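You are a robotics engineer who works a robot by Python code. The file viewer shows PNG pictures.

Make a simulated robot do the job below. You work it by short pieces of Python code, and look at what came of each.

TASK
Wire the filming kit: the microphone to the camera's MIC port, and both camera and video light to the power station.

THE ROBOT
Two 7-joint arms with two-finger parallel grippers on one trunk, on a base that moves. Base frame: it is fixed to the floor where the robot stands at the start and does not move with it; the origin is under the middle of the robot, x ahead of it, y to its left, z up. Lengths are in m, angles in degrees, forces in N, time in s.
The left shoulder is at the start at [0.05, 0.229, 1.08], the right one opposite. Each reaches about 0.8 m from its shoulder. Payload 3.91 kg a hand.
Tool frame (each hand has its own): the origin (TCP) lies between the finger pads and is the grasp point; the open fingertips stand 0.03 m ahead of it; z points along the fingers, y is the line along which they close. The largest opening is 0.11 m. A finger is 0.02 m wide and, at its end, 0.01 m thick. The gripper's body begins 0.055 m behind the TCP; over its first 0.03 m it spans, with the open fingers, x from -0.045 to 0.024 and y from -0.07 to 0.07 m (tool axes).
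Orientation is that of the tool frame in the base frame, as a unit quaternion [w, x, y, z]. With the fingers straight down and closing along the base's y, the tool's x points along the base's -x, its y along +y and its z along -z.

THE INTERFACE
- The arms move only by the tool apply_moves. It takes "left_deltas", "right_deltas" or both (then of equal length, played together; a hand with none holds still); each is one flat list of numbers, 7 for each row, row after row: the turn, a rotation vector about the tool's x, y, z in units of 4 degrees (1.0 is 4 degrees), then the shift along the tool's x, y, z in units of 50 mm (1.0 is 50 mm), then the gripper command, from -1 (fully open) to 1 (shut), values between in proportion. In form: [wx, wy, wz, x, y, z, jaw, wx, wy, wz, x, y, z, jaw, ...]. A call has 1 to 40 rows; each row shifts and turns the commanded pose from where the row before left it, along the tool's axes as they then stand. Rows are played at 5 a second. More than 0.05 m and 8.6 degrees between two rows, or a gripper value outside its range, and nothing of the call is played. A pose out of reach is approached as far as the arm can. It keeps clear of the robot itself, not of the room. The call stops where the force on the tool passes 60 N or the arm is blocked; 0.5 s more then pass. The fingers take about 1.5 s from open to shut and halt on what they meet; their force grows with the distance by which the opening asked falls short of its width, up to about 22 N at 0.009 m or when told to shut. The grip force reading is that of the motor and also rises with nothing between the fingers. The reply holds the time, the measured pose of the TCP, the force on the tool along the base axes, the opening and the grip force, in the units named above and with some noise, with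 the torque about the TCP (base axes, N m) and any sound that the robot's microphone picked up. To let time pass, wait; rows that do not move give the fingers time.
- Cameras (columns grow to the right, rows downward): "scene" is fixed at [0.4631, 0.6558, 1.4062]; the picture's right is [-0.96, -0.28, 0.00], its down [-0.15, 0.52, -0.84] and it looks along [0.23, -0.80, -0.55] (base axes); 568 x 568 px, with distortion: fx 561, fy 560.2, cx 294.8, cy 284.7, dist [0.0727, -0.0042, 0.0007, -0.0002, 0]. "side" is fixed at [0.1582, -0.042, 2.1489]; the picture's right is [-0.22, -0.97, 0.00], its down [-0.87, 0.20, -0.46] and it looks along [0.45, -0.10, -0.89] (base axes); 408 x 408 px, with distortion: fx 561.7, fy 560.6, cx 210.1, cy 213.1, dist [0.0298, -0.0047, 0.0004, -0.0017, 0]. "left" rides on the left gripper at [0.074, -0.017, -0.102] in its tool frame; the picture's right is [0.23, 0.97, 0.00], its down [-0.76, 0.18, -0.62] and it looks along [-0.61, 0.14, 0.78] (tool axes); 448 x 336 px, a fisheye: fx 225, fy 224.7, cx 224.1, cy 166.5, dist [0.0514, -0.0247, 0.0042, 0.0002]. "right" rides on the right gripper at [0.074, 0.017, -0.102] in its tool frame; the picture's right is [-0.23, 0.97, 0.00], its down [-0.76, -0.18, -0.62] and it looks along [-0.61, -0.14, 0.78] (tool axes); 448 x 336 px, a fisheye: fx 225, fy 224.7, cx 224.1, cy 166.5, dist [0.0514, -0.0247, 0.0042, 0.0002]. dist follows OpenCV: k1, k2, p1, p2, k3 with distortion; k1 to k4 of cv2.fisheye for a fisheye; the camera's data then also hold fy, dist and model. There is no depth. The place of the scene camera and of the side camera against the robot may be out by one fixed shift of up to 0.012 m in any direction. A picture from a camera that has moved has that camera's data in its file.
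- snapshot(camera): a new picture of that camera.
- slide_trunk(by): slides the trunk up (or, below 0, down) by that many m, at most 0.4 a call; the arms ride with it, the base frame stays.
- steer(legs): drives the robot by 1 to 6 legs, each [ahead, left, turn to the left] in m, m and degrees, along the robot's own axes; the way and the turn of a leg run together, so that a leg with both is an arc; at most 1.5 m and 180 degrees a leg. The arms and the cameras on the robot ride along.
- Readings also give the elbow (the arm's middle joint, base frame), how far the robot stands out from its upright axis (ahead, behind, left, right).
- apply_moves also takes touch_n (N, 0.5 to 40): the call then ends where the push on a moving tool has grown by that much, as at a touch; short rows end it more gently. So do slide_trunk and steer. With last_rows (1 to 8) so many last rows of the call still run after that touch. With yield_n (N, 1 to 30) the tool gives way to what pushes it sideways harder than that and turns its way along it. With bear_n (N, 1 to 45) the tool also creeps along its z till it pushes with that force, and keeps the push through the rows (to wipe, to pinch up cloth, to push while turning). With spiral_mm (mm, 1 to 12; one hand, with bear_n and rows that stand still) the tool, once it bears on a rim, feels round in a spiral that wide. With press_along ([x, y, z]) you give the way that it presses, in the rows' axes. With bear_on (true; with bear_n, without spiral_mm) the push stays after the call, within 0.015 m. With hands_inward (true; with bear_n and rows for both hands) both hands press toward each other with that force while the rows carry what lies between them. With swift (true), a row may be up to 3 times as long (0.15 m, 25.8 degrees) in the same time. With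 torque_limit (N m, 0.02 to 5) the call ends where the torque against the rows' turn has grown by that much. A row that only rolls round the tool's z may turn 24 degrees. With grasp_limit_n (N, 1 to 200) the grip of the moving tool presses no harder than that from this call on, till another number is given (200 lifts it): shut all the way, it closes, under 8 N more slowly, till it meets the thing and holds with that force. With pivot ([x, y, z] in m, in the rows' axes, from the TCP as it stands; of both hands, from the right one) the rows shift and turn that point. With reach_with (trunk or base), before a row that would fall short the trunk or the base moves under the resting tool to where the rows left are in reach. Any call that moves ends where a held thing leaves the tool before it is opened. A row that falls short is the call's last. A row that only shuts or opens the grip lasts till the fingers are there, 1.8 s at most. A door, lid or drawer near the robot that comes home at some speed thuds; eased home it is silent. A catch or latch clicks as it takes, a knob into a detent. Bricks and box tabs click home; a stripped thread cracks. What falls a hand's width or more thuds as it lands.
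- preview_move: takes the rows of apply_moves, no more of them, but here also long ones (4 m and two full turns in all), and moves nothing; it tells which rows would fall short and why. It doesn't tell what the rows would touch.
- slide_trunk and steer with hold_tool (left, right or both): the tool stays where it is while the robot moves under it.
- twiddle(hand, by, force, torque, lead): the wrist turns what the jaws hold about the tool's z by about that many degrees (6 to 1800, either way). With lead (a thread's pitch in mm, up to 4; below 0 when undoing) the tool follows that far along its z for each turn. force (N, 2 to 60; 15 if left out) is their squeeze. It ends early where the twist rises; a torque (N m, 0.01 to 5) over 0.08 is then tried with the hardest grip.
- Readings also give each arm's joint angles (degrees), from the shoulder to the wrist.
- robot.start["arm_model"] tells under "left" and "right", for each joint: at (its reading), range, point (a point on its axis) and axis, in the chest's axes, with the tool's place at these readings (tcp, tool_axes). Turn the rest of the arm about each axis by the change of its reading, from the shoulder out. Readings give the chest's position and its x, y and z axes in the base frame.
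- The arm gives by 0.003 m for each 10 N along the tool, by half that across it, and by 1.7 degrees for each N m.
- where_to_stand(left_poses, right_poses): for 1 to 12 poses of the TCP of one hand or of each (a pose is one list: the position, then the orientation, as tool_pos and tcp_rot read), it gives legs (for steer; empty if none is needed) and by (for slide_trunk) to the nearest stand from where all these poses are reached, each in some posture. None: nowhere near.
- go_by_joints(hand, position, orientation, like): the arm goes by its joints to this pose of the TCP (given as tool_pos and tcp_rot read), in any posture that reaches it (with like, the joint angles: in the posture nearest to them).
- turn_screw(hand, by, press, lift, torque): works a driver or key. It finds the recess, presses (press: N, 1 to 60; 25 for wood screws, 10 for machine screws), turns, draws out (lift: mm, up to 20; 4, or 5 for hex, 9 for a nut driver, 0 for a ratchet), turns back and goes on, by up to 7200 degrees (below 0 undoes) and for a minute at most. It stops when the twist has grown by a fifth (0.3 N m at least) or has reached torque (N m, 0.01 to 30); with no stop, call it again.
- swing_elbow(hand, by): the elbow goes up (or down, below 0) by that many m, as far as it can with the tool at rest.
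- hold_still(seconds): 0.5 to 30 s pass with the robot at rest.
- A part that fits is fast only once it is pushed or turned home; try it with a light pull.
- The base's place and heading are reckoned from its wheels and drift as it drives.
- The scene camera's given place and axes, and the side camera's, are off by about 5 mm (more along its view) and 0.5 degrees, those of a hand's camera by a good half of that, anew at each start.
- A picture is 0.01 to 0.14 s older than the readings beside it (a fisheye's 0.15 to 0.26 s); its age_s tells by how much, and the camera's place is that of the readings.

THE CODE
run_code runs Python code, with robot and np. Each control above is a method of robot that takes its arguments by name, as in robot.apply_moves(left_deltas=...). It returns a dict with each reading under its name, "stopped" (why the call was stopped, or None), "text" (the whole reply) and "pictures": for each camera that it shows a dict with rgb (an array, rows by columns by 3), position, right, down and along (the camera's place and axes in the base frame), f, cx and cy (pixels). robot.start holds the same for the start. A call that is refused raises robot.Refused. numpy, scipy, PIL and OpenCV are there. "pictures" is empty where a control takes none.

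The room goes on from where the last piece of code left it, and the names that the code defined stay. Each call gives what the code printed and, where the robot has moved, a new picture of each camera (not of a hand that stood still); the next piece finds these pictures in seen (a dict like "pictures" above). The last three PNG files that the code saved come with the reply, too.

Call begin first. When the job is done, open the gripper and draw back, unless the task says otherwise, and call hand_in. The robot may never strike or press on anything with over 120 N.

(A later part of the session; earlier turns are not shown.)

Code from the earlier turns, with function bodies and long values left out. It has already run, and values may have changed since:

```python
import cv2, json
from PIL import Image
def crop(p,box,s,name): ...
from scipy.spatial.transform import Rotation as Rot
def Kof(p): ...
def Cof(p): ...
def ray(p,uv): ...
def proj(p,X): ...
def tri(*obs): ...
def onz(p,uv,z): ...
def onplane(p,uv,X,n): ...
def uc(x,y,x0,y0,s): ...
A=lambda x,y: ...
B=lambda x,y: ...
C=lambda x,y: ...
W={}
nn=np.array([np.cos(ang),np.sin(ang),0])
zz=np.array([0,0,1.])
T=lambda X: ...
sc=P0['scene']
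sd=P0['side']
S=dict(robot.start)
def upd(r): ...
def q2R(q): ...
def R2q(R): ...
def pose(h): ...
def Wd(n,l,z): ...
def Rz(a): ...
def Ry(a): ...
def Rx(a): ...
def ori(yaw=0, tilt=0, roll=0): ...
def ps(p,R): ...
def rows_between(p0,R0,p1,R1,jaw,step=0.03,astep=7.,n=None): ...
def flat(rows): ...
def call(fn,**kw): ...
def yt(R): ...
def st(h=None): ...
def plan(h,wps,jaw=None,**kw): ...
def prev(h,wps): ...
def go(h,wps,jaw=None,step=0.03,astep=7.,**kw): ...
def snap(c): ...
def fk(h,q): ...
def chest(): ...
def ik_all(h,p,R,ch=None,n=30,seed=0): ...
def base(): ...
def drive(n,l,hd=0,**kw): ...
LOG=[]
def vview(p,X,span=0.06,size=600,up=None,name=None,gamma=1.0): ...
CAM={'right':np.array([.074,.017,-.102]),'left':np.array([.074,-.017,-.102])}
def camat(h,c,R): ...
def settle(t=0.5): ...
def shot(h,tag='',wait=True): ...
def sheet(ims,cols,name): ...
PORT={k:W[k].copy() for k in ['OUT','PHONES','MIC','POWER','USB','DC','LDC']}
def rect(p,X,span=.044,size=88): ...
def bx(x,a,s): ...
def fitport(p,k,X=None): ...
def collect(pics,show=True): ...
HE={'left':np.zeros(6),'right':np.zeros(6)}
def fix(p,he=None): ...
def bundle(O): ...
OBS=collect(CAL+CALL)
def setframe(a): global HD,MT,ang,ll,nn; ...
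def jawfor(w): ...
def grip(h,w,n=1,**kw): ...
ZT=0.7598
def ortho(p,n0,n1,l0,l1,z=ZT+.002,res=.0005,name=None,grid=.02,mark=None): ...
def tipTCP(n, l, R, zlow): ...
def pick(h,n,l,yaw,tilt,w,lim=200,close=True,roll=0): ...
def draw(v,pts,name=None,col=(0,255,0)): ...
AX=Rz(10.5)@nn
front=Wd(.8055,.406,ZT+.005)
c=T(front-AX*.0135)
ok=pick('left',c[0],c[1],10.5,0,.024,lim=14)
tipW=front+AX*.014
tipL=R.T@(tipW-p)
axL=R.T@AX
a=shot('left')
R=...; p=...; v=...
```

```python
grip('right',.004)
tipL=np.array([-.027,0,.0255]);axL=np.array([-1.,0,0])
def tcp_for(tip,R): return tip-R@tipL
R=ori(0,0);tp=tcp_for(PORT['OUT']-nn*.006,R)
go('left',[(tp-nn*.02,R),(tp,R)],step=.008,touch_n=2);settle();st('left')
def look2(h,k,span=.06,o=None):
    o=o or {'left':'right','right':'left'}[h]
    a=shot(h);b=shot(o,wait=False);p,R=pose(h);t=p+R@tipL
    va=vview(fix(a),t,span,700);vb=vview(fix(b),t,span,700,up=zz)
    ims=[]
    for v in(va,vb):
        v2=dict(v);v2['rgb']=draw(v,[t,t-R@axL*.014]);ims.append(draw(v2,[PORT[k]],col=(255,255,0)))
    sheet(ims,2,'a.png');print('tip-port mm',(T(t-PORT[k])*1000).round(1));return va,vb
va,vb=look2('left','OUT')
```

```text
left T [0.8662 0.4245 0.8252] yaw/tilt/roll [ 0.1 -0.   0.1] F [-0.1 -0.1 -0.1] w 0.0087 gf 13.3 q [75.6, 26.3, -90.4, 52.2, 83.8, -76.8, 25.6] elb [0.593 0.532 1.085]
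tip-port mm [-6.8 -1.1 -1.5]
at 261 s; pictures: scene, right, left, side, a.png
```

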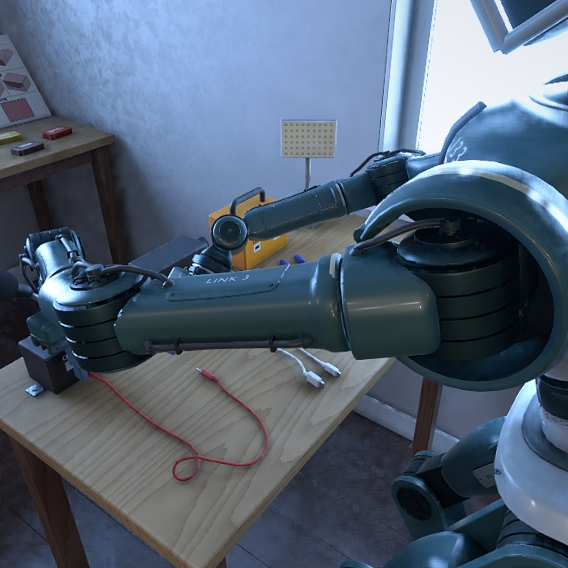

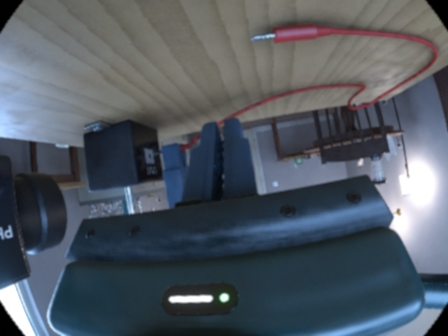

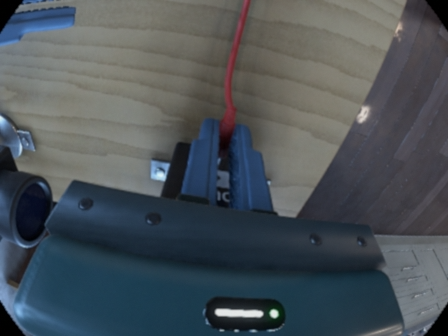

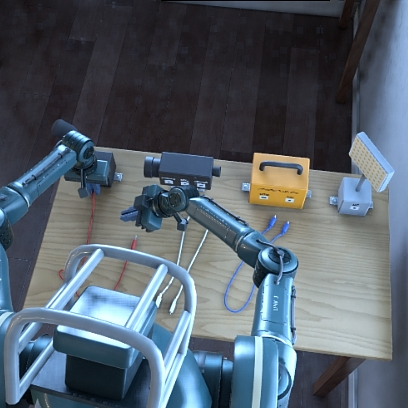

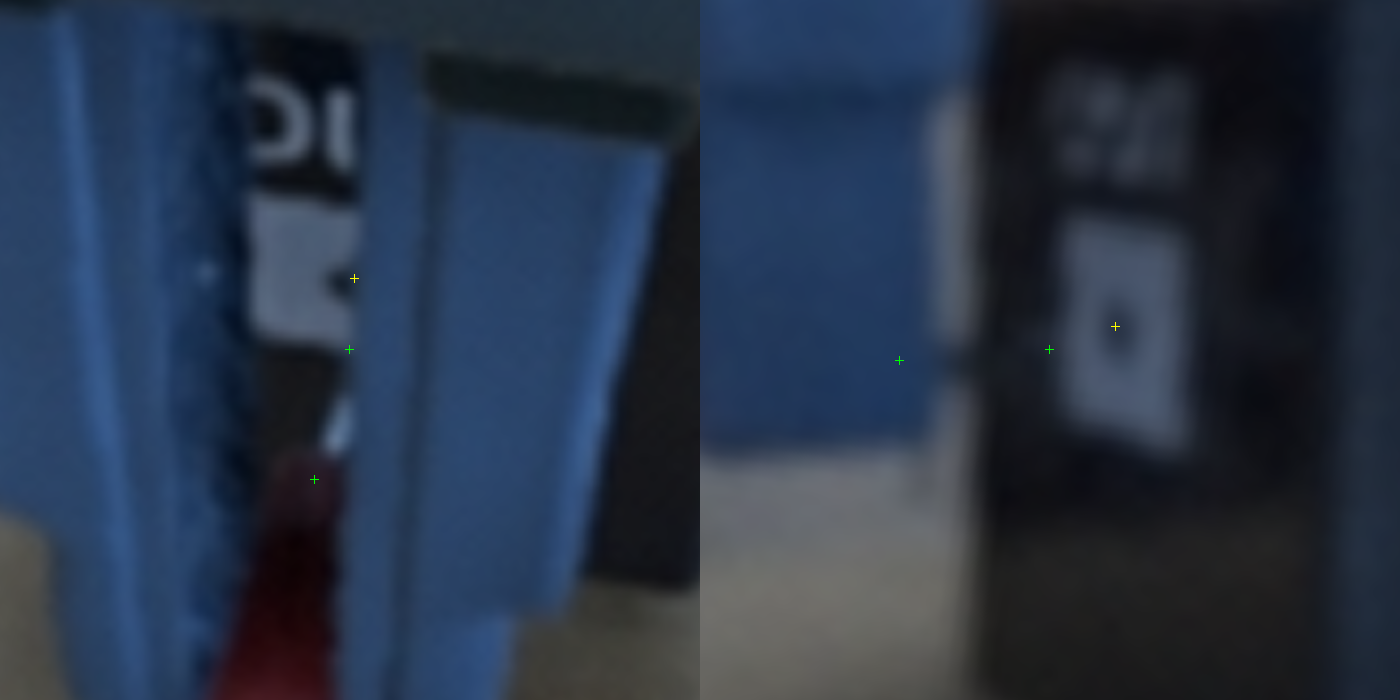

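```python
def meas(h,n=3):
    P=[];Q=[];F=[];Tq=[]
    for i in range(n):
        settle();p,R=pose(h);P.append(p);Q.append(R);F.append(S[h+'_wrist_force']);Tq.append(S[h+'_torque'])
    p=np.mean(P,0);R=Rot.from_matrix(np.array(Q)).mean().as_matrix()
    S[h+'_tool_pos']=list(p);S[h+'_tcp_rot']=R2q(R);S[h+'_wrist_force']=list(np.mean(F,0));S[h+'_torque']=list(np.mean(Tq,0))
    return p,R
def servo(h,tip,R,it=2,**kw):
    for i in range(it):
        meas(h,2);r=go(h,[(tip-R@tipL,R)],step=.004,astep=2,**kw)
        if r['stopped']: break
    return meas(h)
def rep(h,k,m=False):
    p,R=meas(h,2) if m else pose(h)
    d=T(p+R@tipL-PORT[k])*1000
    print('tip-port',d.round(1),'F',T(np.array(S[h+'_wrist_force'])).round(1),'tq',T(np.array(S[h+'_torque'])).round(2),'ori',yt(R),'w',S[h+'_grip_width'],[ln for ln in S['text'].split('\n') if 'sound' in ln or 'hear' in ln]);return d
def rel(h,d,step=.001,**kw):
    p,R=pose(h);return go(h,[(p+Wd(*d)/1000,R)],step=step,**kw)
servo('left',PORT['OUT']+Wd(-.004,0,-.0003),ori(0,0));rep('left','OUT')
r=rel('left',(10,0,0),step=.0005,touch_n=2);print(r['text']);rep('left','OUT',1)
va,vb=look2('left','OUT')
```

```text
tip-port [-4.   0.4 -0.1] F [ 0.6 -0.1 -0.2] tq [-0.02  0.   -0.01] ori [-0.1 -0.1 -0.4] w 0.0087 []
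STOPPED: stopped in row 10 (left hand): the force on the tool changed by as much as was asked; the commanded pose now lies on the row's line, as far along as the tool got
t: 270.3
left_tool_pos: [0.9677, 0.0874, 0.8265]
left_tcp_rot: [-0.001, 0.182, 0.983, -0.003]
left_wrist_force: [-1.9, 0.7, -0.3]
left_torque: [0.03, 0.01, 0.0]
left_grip_width: 0.0087
left_gripper_force: 13.4
left_joint angles: [75.6, 24.8, -89.8, 48.8, 84.2, -77.0, 23.2]
left_elbow: [0.7434, 0.2799, 1.0839]
right_tool_pos: [0.8504, 0.0034, 0.831]
right_tcp_rot: [0.349, -0.515, 0.746, 0.237]
right_wrist_force: [0.2, -1.2, -0.1]
right_torque: [-0.04, -0.01, 0.0]
right_grip_width: 0.0036
right_gripper_force: 0.0
right_joint angles: [63.0, 7.9, -83.8, 60.1, 106.5, -42.5, -57.5]
right_elbow: [0.5446, -0.2807, 1.0165]
left joints allow a turn about the tool's z of: [190.0, -150.0]
trunk travel left (down, up): [-0.378, 0.125]
robot x, y, heading: [0.3214, 0.0668, -19.6]
stands out: [0.649, 0.295, 0.399, 0.318]
chest position: [0.3192, 0.0685, 1.1573]
chest axes: [[0.9422, -0.3352, 0.0001], [0.3352, 0.9422, -0.0001], [0.0, 0.0001, 1.0]]
stopped in row 10 (left hand): the force on the tool changed by as much as was asked; the commanded pose now lies on the row's line, as far along as the tool got
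tip-port [ 0.2  0.1 -0.3] F [-0.7  0.5 -0.4] tq [ 0.02 -0.01  0.02] ori [-0.1 -0.1 -0.4] w 0.0087 []
tip-port mm [ 0.2  0.1 -0.3]
at 272 s; pictures: scene, left, side, a.png
```

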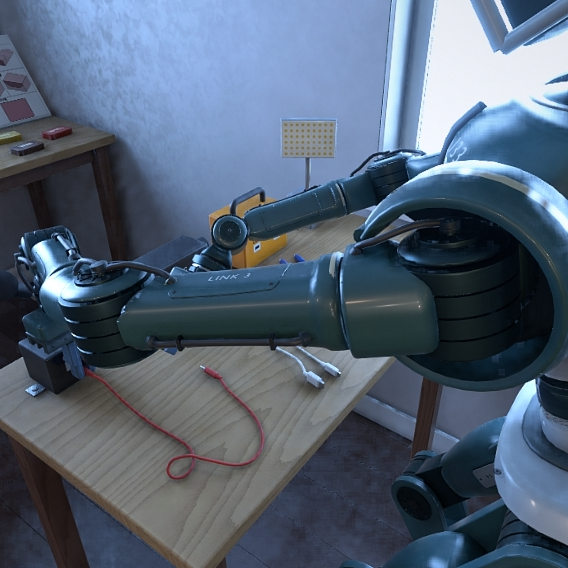

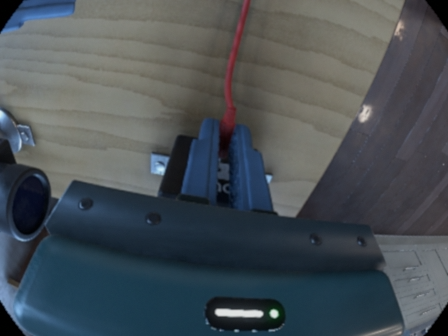

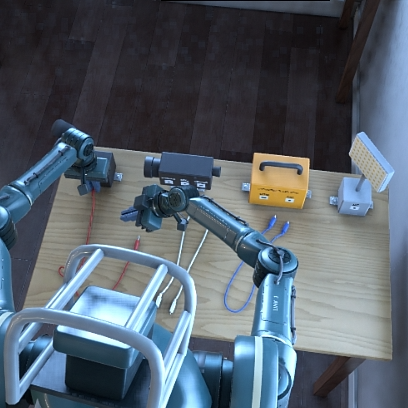

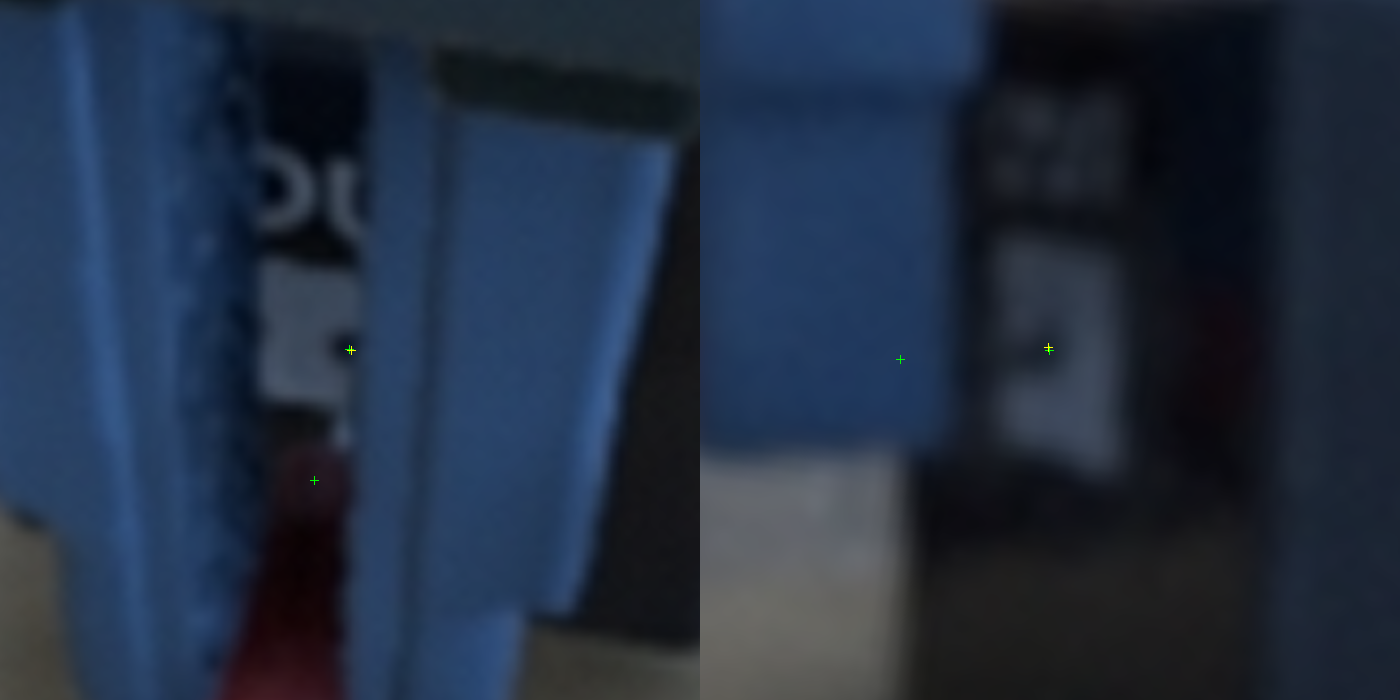

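```python
def avgshot(h,n=6):
    ps_=[shot(h,wait=False) for i in range(n)];del LOG[-n+1:]
    p=dict(ps_[0]);p['rgb']=np.mean([x['rgb'].astype(np.float32) for x in ps_],0).astype(np.float32)
    for k in('position','right','down','along','tcp'): p[k]=np.mean([x[k] for x in ps_],0)
    return p
def stretch(im,lo=1,hi=99.5,g=.8):
    a,b=np.percentile(im,lo),np.percentile(im,hi);return (255*np.clip((im.astype(float)-a)/(b-a),0,1)**g).astype(np.uint8)
def look2(h,k,span=.04,o=None,n=6,L=.014,mk=True):
    o=o or {'left':'right','right':'left'}[h]
    p,R=meas(h,2);t=p+R@tipL
    a=avgshot(h,n);b=avgshot(o,n)
    va=vview(fix(a),t-R@axL*.005,span,700);vb=vview(fix(b),t-R@axL*.005,span,700,up=zz)
    ims=[]
    for v in(va,vb):
        v['rgb']=stretch(v['rgb']);v2=dict(v)
        if mk:
            v2['rgb']=draw(v,[t,t-R@axL*L]);v2['rgb']=draw(v2,[PORT[k]],col=(255,255,0))
        ims.append(v2['rgb'])
    sheet(ims,2,'a.png');print('tip-port mm',(T(t-PORT[k])*1000).round(1));return va,vb
va,vb=look2('left','OUT')
```

```text
tip-port mm [ 0.2  0.1 -0.3]
at 273 s; pictures: scene, side, a.png
```

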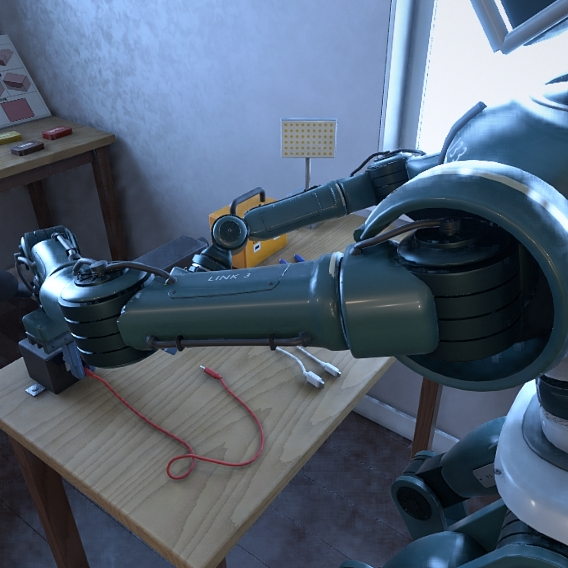

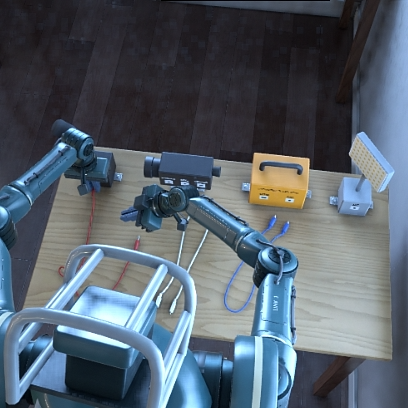

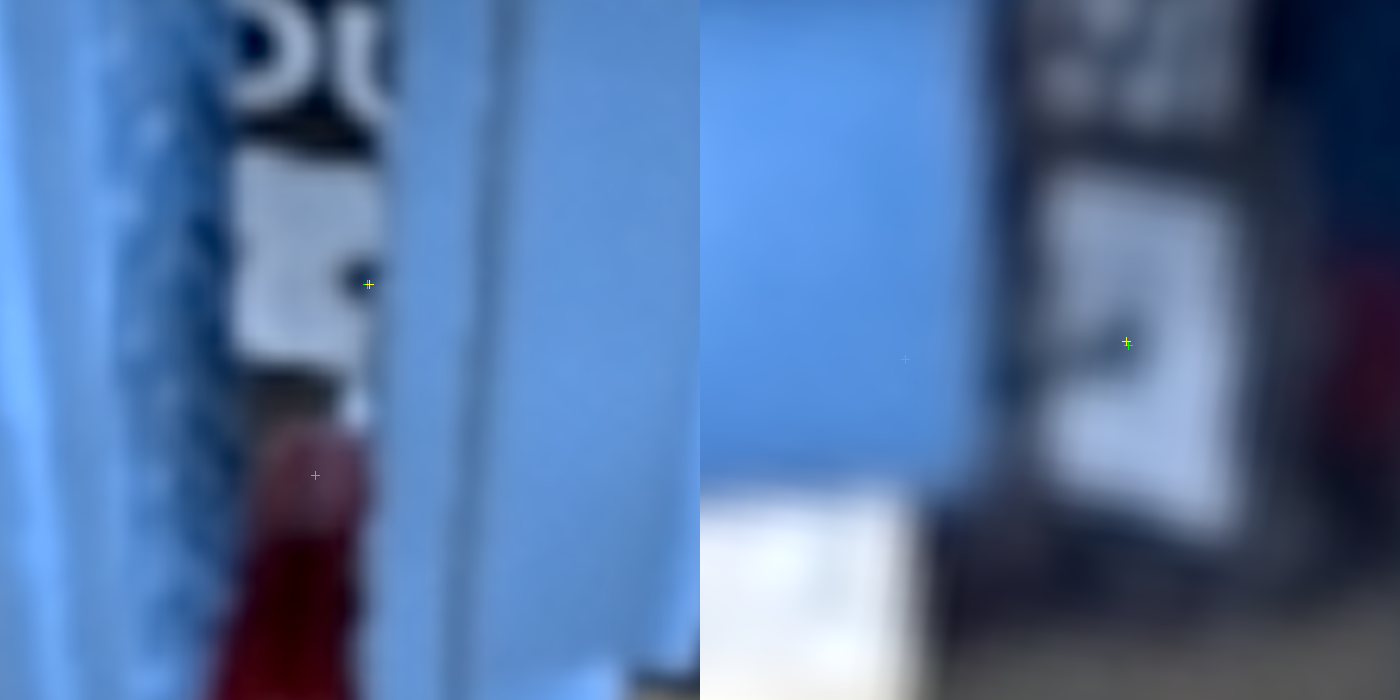

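```python
def fingerview(p,span=.05,w=None):
    f=fix(p);w=p['w'] if w is None else w
    v=vview(f,p['tcp']+p['R']@[0.01,0,.015],span,700,up=-p['R'][:,2]);v['rgb']=stretch(v['rgb'])
    pts=[p['tcp']+p['R']@np.array([x,y,z]) for x in(.01,) for y in(-w/2,w/2) for z in(.03,.02,.01,0,-.01)]+[p['tcp']+p['R']@np.array([.01,y,.03]) for y in(-w/2-.01,w/2+.01)]
    return draw(v,pts)
tl=[p for p in LOG if p['tag']=='touch'][0]
sheet([fingerview(tl),fingerview(avgshot('left',4))],2,'a.png')
sheet([fingerview(avgshot('right',4))],1,'b.png')
```

```text
at 273 s; pictures: a.png, b.png
```

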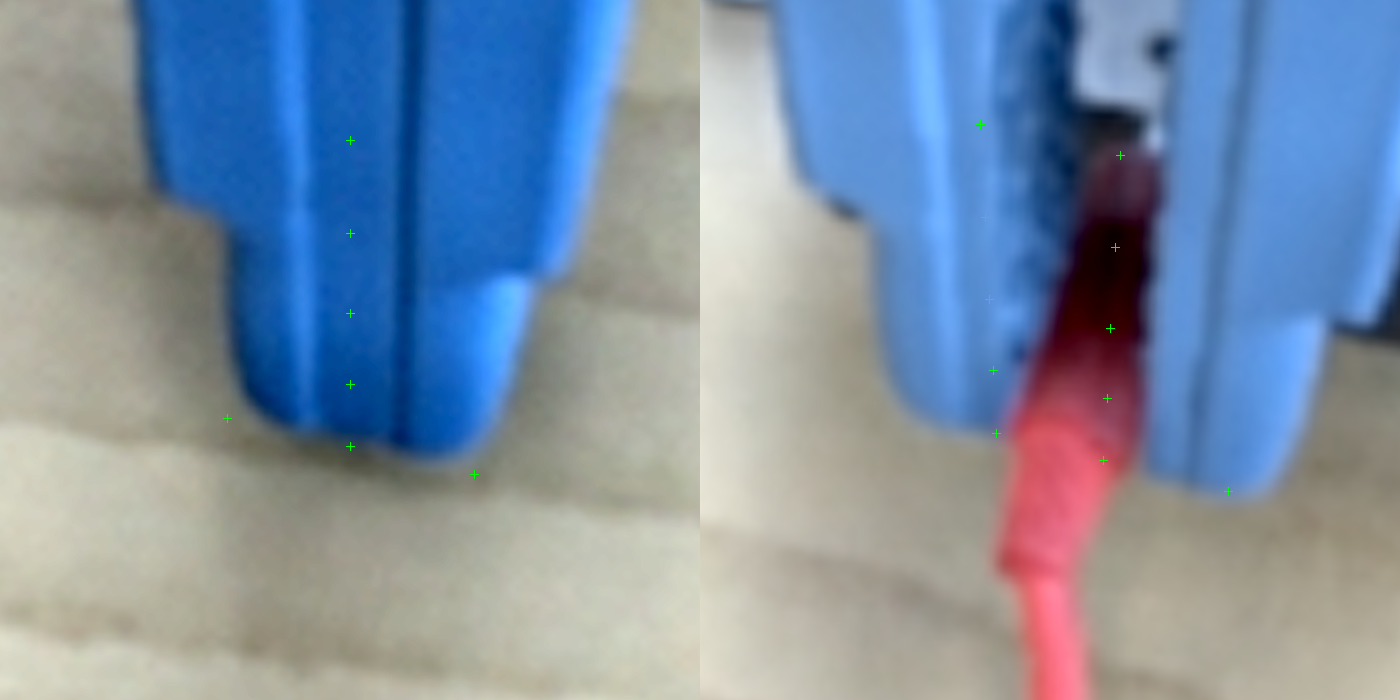

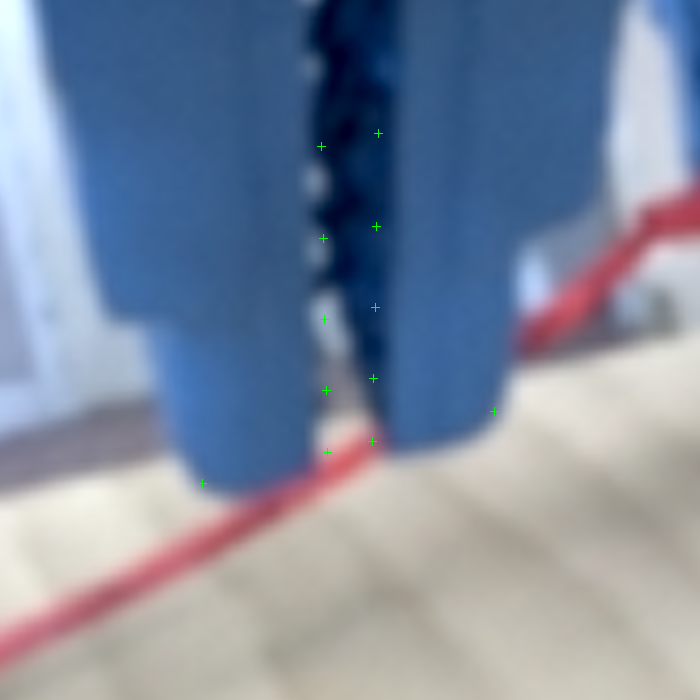

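```python
for p in LOG[-16:]+[tl]:
    Cm=p['R'].T@Cof(p)
    print(p['hand'],p['tag'],(p['R'].T@(p['position']-p['tcp'])*1000).round(1),Cm[:,2].round(4),Cm[:,0].round(4))
r=robot.snapshot(camera='left');print(r['text']);print(r.keys())
```

```text
left  [  73.5  -18.1 -102.2] [-0.6052  0.1413  0.7834] [ 0.2255  0.9742 -0.0015]
left  [  73.   -16.3 -102.6] [-0.6061  0.139   0.7832] [0.2284 0.9736 0.004 ]
left  [  71.5  -18.2 -102.4] [-0.6066  0.1409  0.7824] [0.2272 0.9738 0.0008]
left  [  73.7  -17.5 -101.9] [-0.6091  0.1419  0.7803] [ 0.2255  0.9742 -0.0011]
left  [  73.4  -18.1 -101.5] [-0.6075  0.1408  0.7817] [0.2267 0.974  0.0008]
left  [  73.1  -17.2 -101.8] [-0.6052  0.1417  0.7833] [ 0.2266  0.974  -0.0011]
left  [  71.8  -18.  -104. ] [-0.6073  0.1398  0.7821] [0.2259 0.9742 0.0013]
right  [  74.3   18.1 -102.2] [-0.6071 -0.1394  0.7823] [-0.2262  0.9741 -0.002 ]
left  [  74.   -17.4 -102. ] [-0.6061  0.1412  0.7827] [ 0.2267  0.974  -0.0001]
right  [  76.1   17.7 -102.9] [-0.6078 -0.1407  0.7815] [-0.2281  0.9736 -0.0022]
left  [  73.6  -18.1 -102.5] [-0.6057  0.1415  0.783 ] [ 0.2252  0.9743 -0.0019]
right  [  76.1   17.7 -102.9] [-0.6078 -0.1406  0.7816] [-0.2281  0.9736 -0.0022]
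left  [  73.6  -18.1 -102.5] [-0.6056  0.1415  0.7831] [ 0.2252  0.9743 -0.0019]
right  [  76.1   17.7 -102.9] [-0.6078 -0.1406  0.7815] [-0.2281  0.9736 -0.0022]
left  [  73.6  -18.1 -102.5] [-0.6056  0.1415  0.7831] [ 0.2252  0.9743 -0.0019]
right  [  76.1   17.7 -102.9] [-0.6078 -0.1406  0.7815] [-0.2281  0.9736 -0.0022]
left touch [  73.1  -16.4 -101.9] [-0.6093  0.1431  0.7799] [ 0.2282  0.9736 -0.0004]
taken
dict_keys(['stopped', 'text', 'taken', 'pictures'])
at 273 s; pictures: none, as the robot has not moved
```

```python
D=[]
for i in range(12):
    settle();p,R=pose('left');c=snap('left')
    D.append(np.r_[T(p)*1000,np.degrees(Rot.from_matrix(R@ori(0,0).T).as_rotvec()),T(c['position'])*1000,T(np.array(S['left_wrist_force'])),T(np.array(S['chest position']))*1000])
D=np.array(D);print(D.round(2));print(D.std(0).round(2))
```

```text
[[ 873.19  426.2   826.5    -0.32    0.17   -0.13  799.63  408.88  929.2    -1.37    0.23   -1.    273.92  177.62 1157.3 ]
 [ 873.19  426.2   826.5    -0.32    0.17   -0.13  799.63  408.88  929.2     0.8     1.27    1.1   273.92  177.62 1157.3 ]
 [ 873.19  426.2   826.5    -0.32    0.17   -0.13  799.63  408.88  929.2    -0.13    0.06    0.3   273.92  177.62 1157.3 ]
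 [ 873.19  426.2   826.5    -0.32    0.17   -0.13  799.63  408.88  929.2    -0.36    0.93   -0.7   273.92  177.62 1157.3 ]
 [ 873.19  426.2   826.5    -0.32    0.17   -0.13  799.63  408.88  929.2    -1.08    0.02   -0.5   273.92  177.62 1157.3 ]
 [ 873.19  426.2   826.5    -0.32    0.17   -0.13  799.63  408.88  929.2    -0.22    0.02   -0.2   273.92  177.62 1157.3 ]
 [ 873.19  426.2   826.5    -0.32    0.17   -0.13  799.63  408.88  929.2    -1.47   -0.35    0.7   273.92  177.62 1157.3 ]
 [ 873.19  426.2   826.5    -0.32    0.17   -0.13  799.63  408.88  929.2     0.03    0.76   -0.2   273.92  177.62 1157.3 ]
 [ 873.19  426.2   826.5    -0.32    0.17   -0.13  799.63  408.88  929.2    -1.02    0.15    0.1   273.92  177.62 1157.3 ]
 [ 873.19  426.2   826.5    -0.32    0.17   -0.13  799.63  408.88  929.2    -1.08    0.02    0.2   273.92  177.62 1157.3 ]
 [ 873.19  426.2   826.5    -0.32    0.17   -0.13  799.63  408.88  929.2    -0.87    0.31   -0.3   273.92  177.62 1157.3 ]
 [ 873.19  426.2   826.5    -0.32    0.17   -0.13  799.63  408.88  929.2    -0.84    1.07   -0.8   273.92  177.62 1157.3 ]]
[0.   0.   0.   0.   0.   0.   0.   0.   0.   0.64 0.49 0.6  0.   0.   0.  ]
at 279 s; pictures: scene, side
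```

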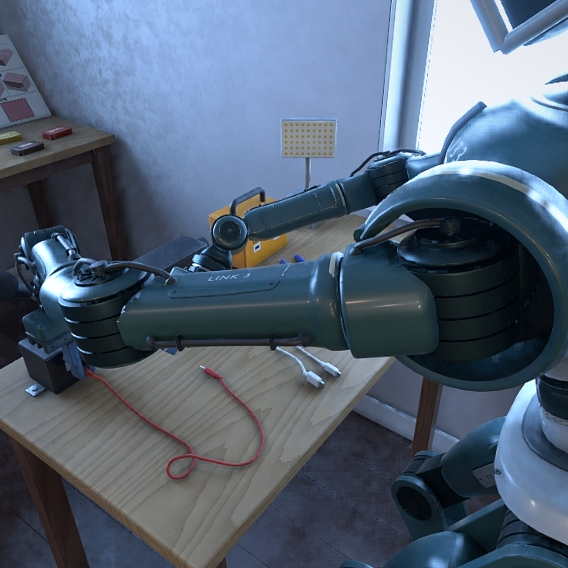

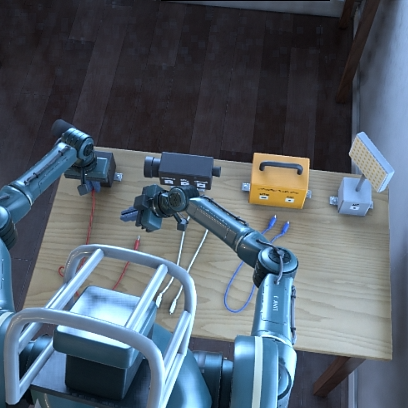

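```python
NOM={}
for h in('left','right'):
    ps_=[p for p in LOG if p['hand']==h]
    NOM[h]=(np.mean([p['R'].T@(p['position']-p['tcp']) for p in ps_],0),Rot.from_matrix(np.array([p['R'].T@Cof(p) for p in ps_])).mean().as_matrix())
    print(h,NOM[h][0],np.std([p['R'].T@(p['position']-p['tcp']) for p in ps_],0))
    NOM[h]=(CAM[h].copy(),NOM[h][1])
WT=0.5
def fix(p,he=None):
    he=(HE if he is None else he)[p['hand']];h=p['hand']
    q=dict(p);Cm=Cof(p);C2=p['R']@NOM[h][1];wt=p.get('wt',WT)
    pos=(1-wt)*np.array(p['position'])+wt*(p['tcp']+p['R']@NOM[h][0])
    Cm=Cm@Rot.from_rotvec(wt*Rot.from_matrix(Cm.T@C2).as_rotvec()).as_matrix()
    q['position']=pos+p['R']@he[:3]/1000
    Cm=Cm@Rot.from_rotvec(np.radians(he[3:])).as_matrix()
    q['right'],q['down'],q['along']=Cm.T
    return q
O2=[o for o in OBS if o[1]!='LDC']
for WT in(0,.5,1):
    print('WT',WT);r=bundle(O2)
```

```text
left [ 0.0732 -0.0173 -0.1022] [0.0008 0.0008 0.0007]
right [ 0.0746  0.0168 -0.1022] [0.0012 0.0008 0.0009]
WT 0
DC [ 0.8998 -0.109   0.8038] [0.5  0.47 0.9 ]
MIC [0.9    0.1758 0.8328] [0.35 0.38 0.86]
OUT [0.9    0.4259 0.8012] [0.69 0.49 0.94]
PHONES [0.9005 0.22   0.8325] [0.35 0.4  0.85]
POWER [0.9001 0.1319 0.8328] [0.37 0.35 0.84]
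USB [ 0.9001 -0.039   0.8035] [0.42 0.43 0.8 ]
{'left': array([ 2.4595, -0.4235,  0.3536, -0.1832, -0.3585,  0.0381]), 'right': array([ 1.9817,  1.1538, -2.358 , -0.1647, -0.1136, -0.0086])} [0.61 0.55 0.79 0.13 0.13 0.05 0.7  0.58 0.8  0.14 0.12 0.07] rms 0.40246494201802235
WT 0.5
DC [ 0.9005 -0.1079  0.804 ] [0.45 0.43 0.82]
MIC [0.9    0.177  0.8336] [0.34 0.35 0.8 ]
OUT [0.8995 0.4269 0.8018] [0.71 0.48 0.86]
PHONES [0.9004 0.2211 0.8334] [0.35 0.38 0.78]
POWER [0.9001 0.133  0.8335] [0.34 0.33 0.77]
USB [ 0.9004 -0.0378  0.8042] [0.36 0.39 0.75]
{'left': array([ 2.3692,  0.3884, -0.2253, -0.2239, -0.2863, -0.0197]), 'right': array([ 1.757 ,  2.1311, -2.9106, -0.2031, -0.1045,  0.0067])} [0.59 0.54 0.74 0.13 0.13 0.05 0.68 0.56 0.75 0.14 0.11 0.06] rms 0.2846571794246951
WT 1
DC [ 0.9013 -0.1068  0.8042] [0.44 0.42 0.83]
MIC [0.9001 0.1783 0.8344] [0.39 0.38 0.79]
OUT [0.899  0.428  0.8025] [0.75 0.53 0.86]
PHONES [0.9003 0.2223 0.8343] [0.38 0.41 0.78]
POWER [0.9002 0.1343 0.8343] [0.35 0.35 0.77]
USB [ 0.9008 -0.0366  0.8048] [0.38 0.41 0.77]
{'left': array([ 2.3037,  1.276 , -0.8813, -0.2787, -0.1998, -0.0776]), 'right': array([ 1.3915,  3.034 , -3.638 , -0.2012, -0.0738,  0.0469])} [0.6  0.57 0.74 0.14 0.13 0.06 0.68 0.57 0.75 0.13 0.12 0.06] rms 0.38023142222468514
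at 279 s; pictures: none, as the robot has not moved
```

```python
WT=.5;r=bundle(O2)
def rigid(p): q=dict(p);q['wt']=1.;return q
aL=avgshot('left',4);aR=avgshot('right',4)
sheet([fingerview(rigid(tl)),fingerview(rigid(aL)),fingerview(rigid(aR))],3,'a.png')
p,R=pose('left');t=p+R@tipL
v=vview(fix(rigid(aL)),t-R@axL*.012,.05,800);v['rgb']=stretch(v['rgb'])
draw(v,[t-R@axL*s+R@np.array([0,y,0]) for s,ys in[(0,[-.00175,.00175]),(.007,[-.00175,.00175]),(.014,[-.005,.005]),(.027,[-.005,.005]),(.04,[-.005,0,.005])] for y in ys],'b.png');
```

```text
DC [ 0.9005 -0.1079  0.804 ] [0.45 0.43 0.82]
MIC [0.9    0.177  0.8336] [0.34 0.35 0.8 ]
OUT [0.8995 0.4269 0.8018] [0.71 0.48 0.86]
PHONES [0.9004 0.2211 0.8334] [0.35 0.38 0.78]
POWER [0.9001 0.133  0.8335] [0.34 0.33 0.77]
USB [ 0.9004 -0.0378  0.8042] [0.36 0.39 0.75]
{'left': array([ 2.3692,  0.3885, -0.2253, -0.2239, -0.2863, -0.0197]), 'right': array([ 1.757 ,  2.1311, -2.9107, -0.2031, -0.1045,  0.0067])} [0.59 0.54 0.74 0.13 0.13 0.05 0.68 0.56 0.75 0.14 0.11 0.06] rms 0.2846572150289057
at 279 s; pictures: b.png
```

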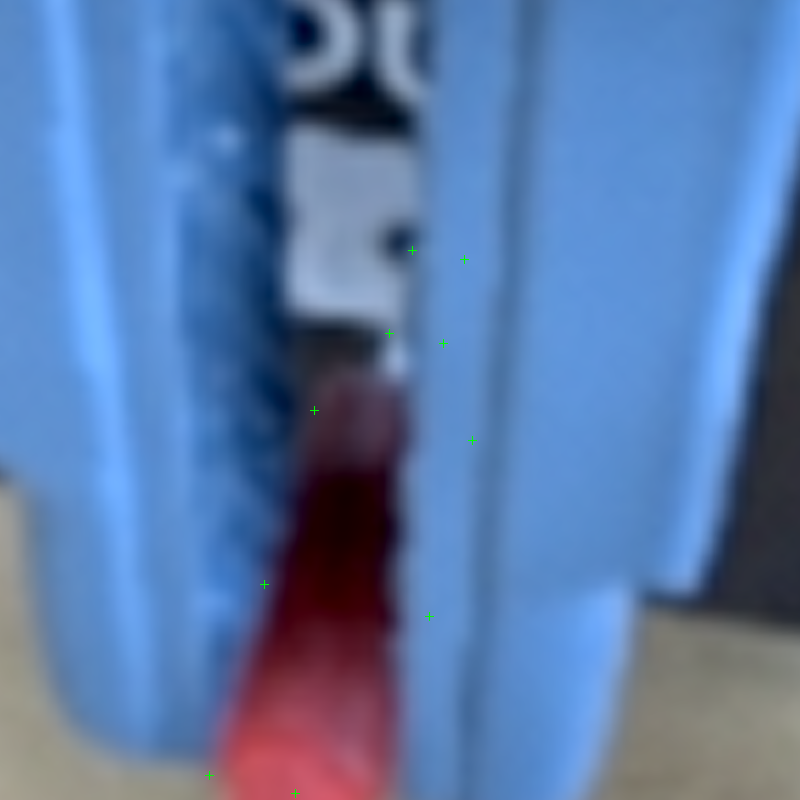

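```python
rel('left',(-2.5,0,0));rel('left',(0,1.7,.6));rep('left','OUT',1)
r=rel('left',(8,0,0),step=.0005,touch_n=2.5);rep('left','OUT');rep('left','OUT',1)
def look2(h,k,span=.05,o=None,n=4,L=.014,mk=True,hw=.00175):
    o=o or {'left':'right','right':'left'}[h]
    settle();p,R=pose(h);t=p+R@tipL
    a=avgshot(h,n);b=avgshot(o,n)
    va=vview(fix(rigid(a)),t-R@axL*.005,span,700);vb=vview(fix(b),t-R@axL*.005,span,700,up=zz)
    for v in(va,vb): v['rgb']=stretch(v['rgb'])
    y=R[:,1]*hw
    ia=draw(va,[t+y,t-y,t-R@axL*L+y,t-R@axL*L-y]);ib=draw(vb,[t,t-R@axL*L]) if mk else vb['rgb']
    sheet([ia,ib],2,'a.png');print('tip-port mm',(T(t-PORT[k])*1000).round(1));return va,vb
va,vb=look2('left','OUT')
```

```text
tip-port [-1.5 -0.2 -0.2] F [ 0.1  0.1 -0.8] tq [ 0.02  0.02 -0.02] ori [-0.1 -0.1 -0.4] w 0.0087 []
STOPPED: stopped in row 15 (left hand): the force on the tool changed by as much as was asked; the commanded pose now lies on the row's line, as far along as the tool got
tip-port [3.7 0.3 0.2] F [ 0.5  0.5 -0.3] tq [ 0.02 -0.    0.01] ori [-0.1 -0.1 -0.4] w 0.0087 []
tip-port [3.6 0.4 0.2] F [-0.2  0.3  0.2] tq [-0.01 -0.04  0.05] ori [-0.1 -0.1 -0.4] w 0.0087 []
tip-port mm [3.6 0.4 0.2]
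at 287 s; pictures: scene, left, side, a.png
```

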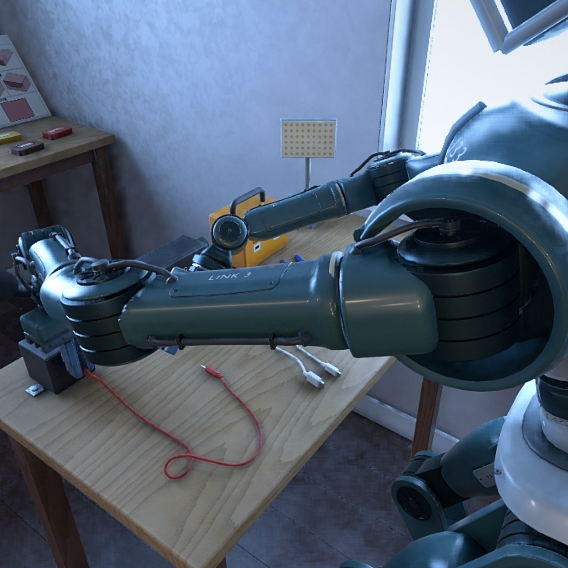

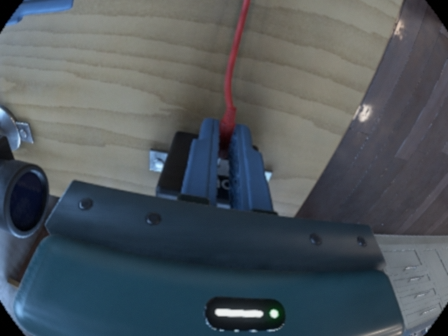

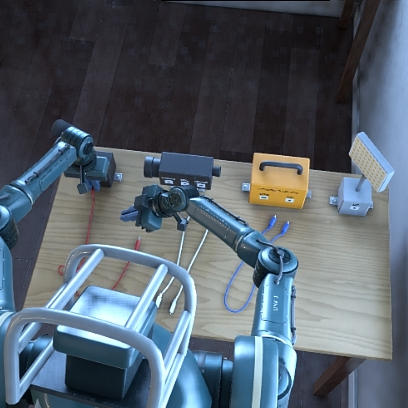

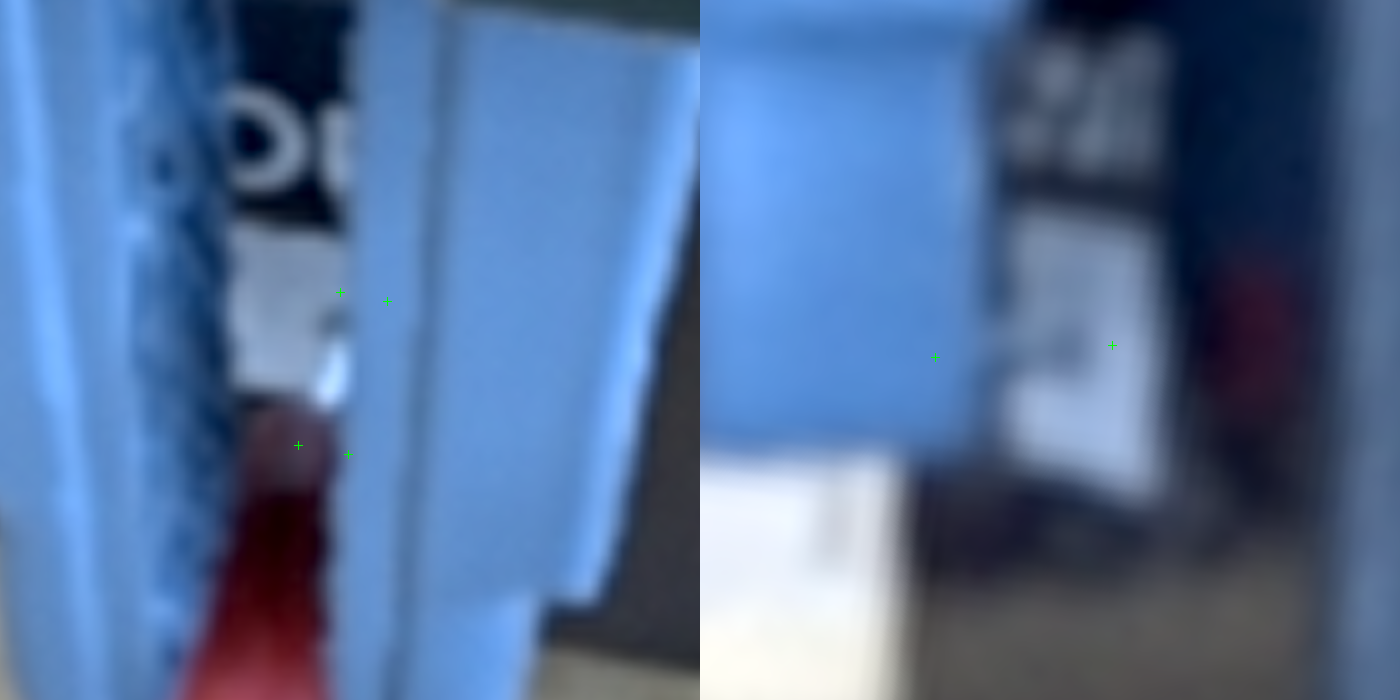

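```python
sc2=snap('scene');sd2=snap('side')
ims=[]
im=cv2.resize(sc2['rgb'][220:420,0:160],None,fx=4,fy=4,interpolation=cv2.INTER_CUBIC);ims.append(stretch(im,g=.7))
im=cv2.resize(sd2['rgb'][110:210,40:120],None,fx=8,fy=8,interpolation=cv2.INTER_CUBIC);ims.append(stretch(im,g=.7))
sheet(ims,2,'a.png')
off=W['OUT']-PORT['OUT']
for a_,c_ in [((210,715),(267,208)),((172,570),(250,150)),((130,535),(222,125)),((20,500),(150,88))]:
    print(T(tri((sc,A(*a_)),(sd,C(*c_)))[0]-off))
```

```text
[0.9376 0.4272 0.8341]
[0.9379 0.4255 0.9043]
[0.9373 0.4383 0.9287]
[0.9323 0.4747 0.9665]
at 287 s; pictures: a.png
```

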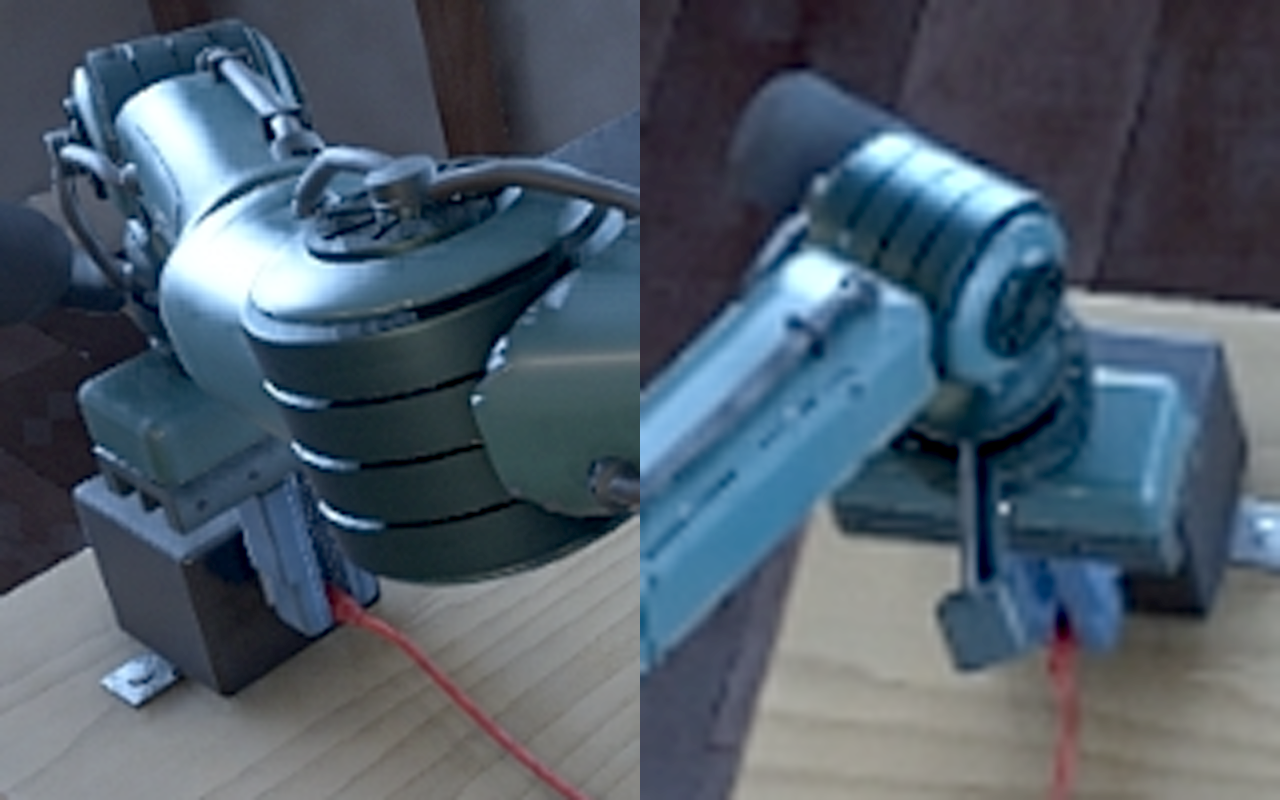

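```python
def ft(h,t=1.):
    settle(t);return T(np.array(S[h+'_wrist_force'])),T(np.array(S[h+'_torque']))
def creep(h,k,n,d=(.5,0,0),fmax=8):
    for i in range(n):
        r=rel(h,d);snd=[ln for ln in r['text'].split('\n') if any(w in ln.lower() for w in('sound','hear','click','thud'))]
        F,Q=ft(h);p,R=pose(h)
        print(i,(T(p+R@tipL-PORT[k])*1000).round(1),'F',F.round(1),'Q',Q.round(2),S[h+'_grip_width'],snd)
        if np.linalg.norm(F)>fmax or r['stopped']: break
creep('left','OUT',4,fmax=4.5)
```

```text
0 [3.6 0.4 0.1] F [-1.7  2.1  0.4] Q [0.05 0.06 0.03] 0.0087 []
1 [3.6 0.4 0.1] F [-2.1  1.5  0. ] Q [-0.01  0.04  0.06] 0.0087 []
2 [3.8 0.2 0.1] F [-2.8  1.5  1.6] Q [0.03 0.09 0.02] 0.0087 []
3 [3.8 0.2 0.1] F [-2.9  0.8 -0.2] Q [0.02 0.05 0.05] 0.0087 []
at 292 s; pictures: scene, side
```

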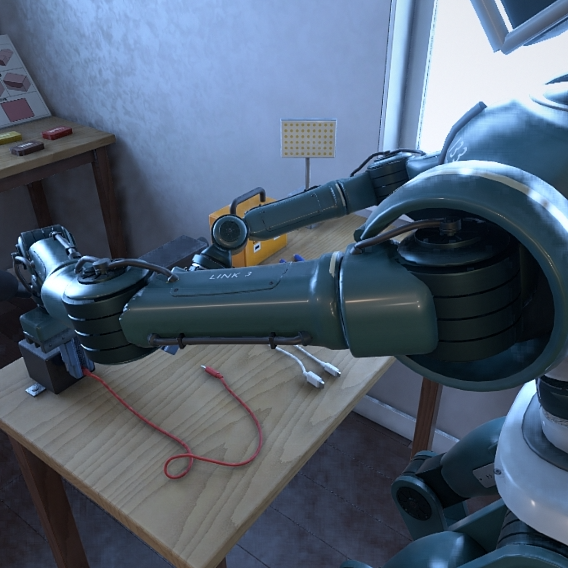

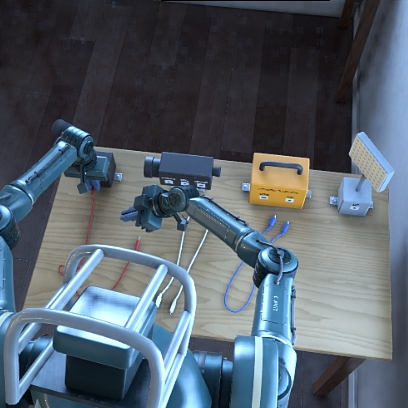

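```python
creep('left','OUT',1,d=(1.0,.3,0));creep('left','OUT',2,d=(1.2,0,0),fmax=9)
```

```text
0 [ 4.5  0.4 -0.3] F [-4.6 -0.3  0.6] Q [-0.02  0.08  0.04] 0.0087 []
0 [ 5.3  0.2 -1.1] F [-3.4  1.5  0.8] Q [0.   0.05 0.05] 0.0087 []
1 [ 5.8  0.4 -1.1] F [-3.2  0.5  0.3] Q [0.01 0.06 0.04] 0.0087 []
at 298 s; pictures: scene, left, side
```

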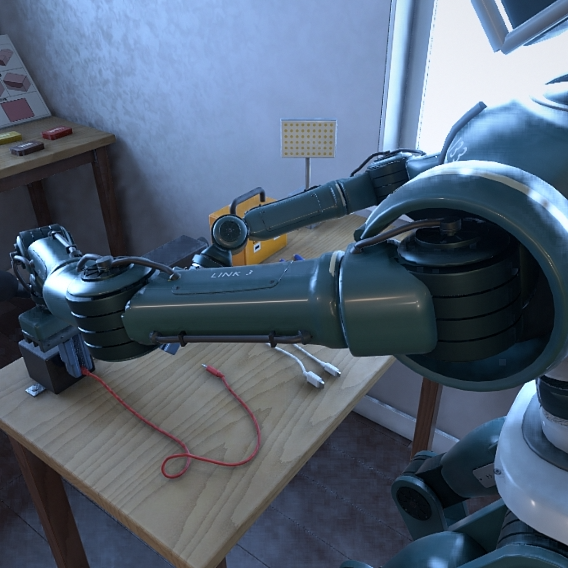

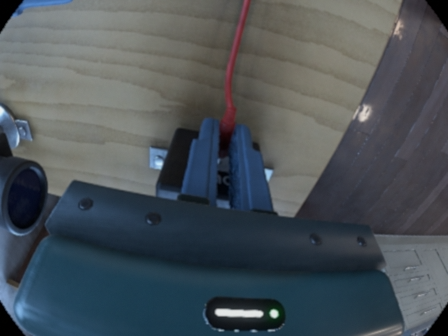

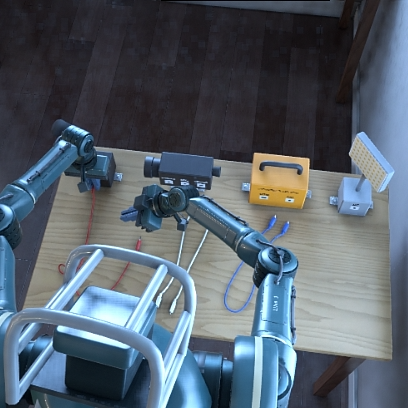

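```python
va0=va;va,vb=look2('left','OUT')
sheet([va0['rgb'],va['rgb']],2,'b.png')
```

```text
tip-port mm [ 5.8  0.4 -1.1]
at 298 s; pictures: scene, side, a.png, b.png
```

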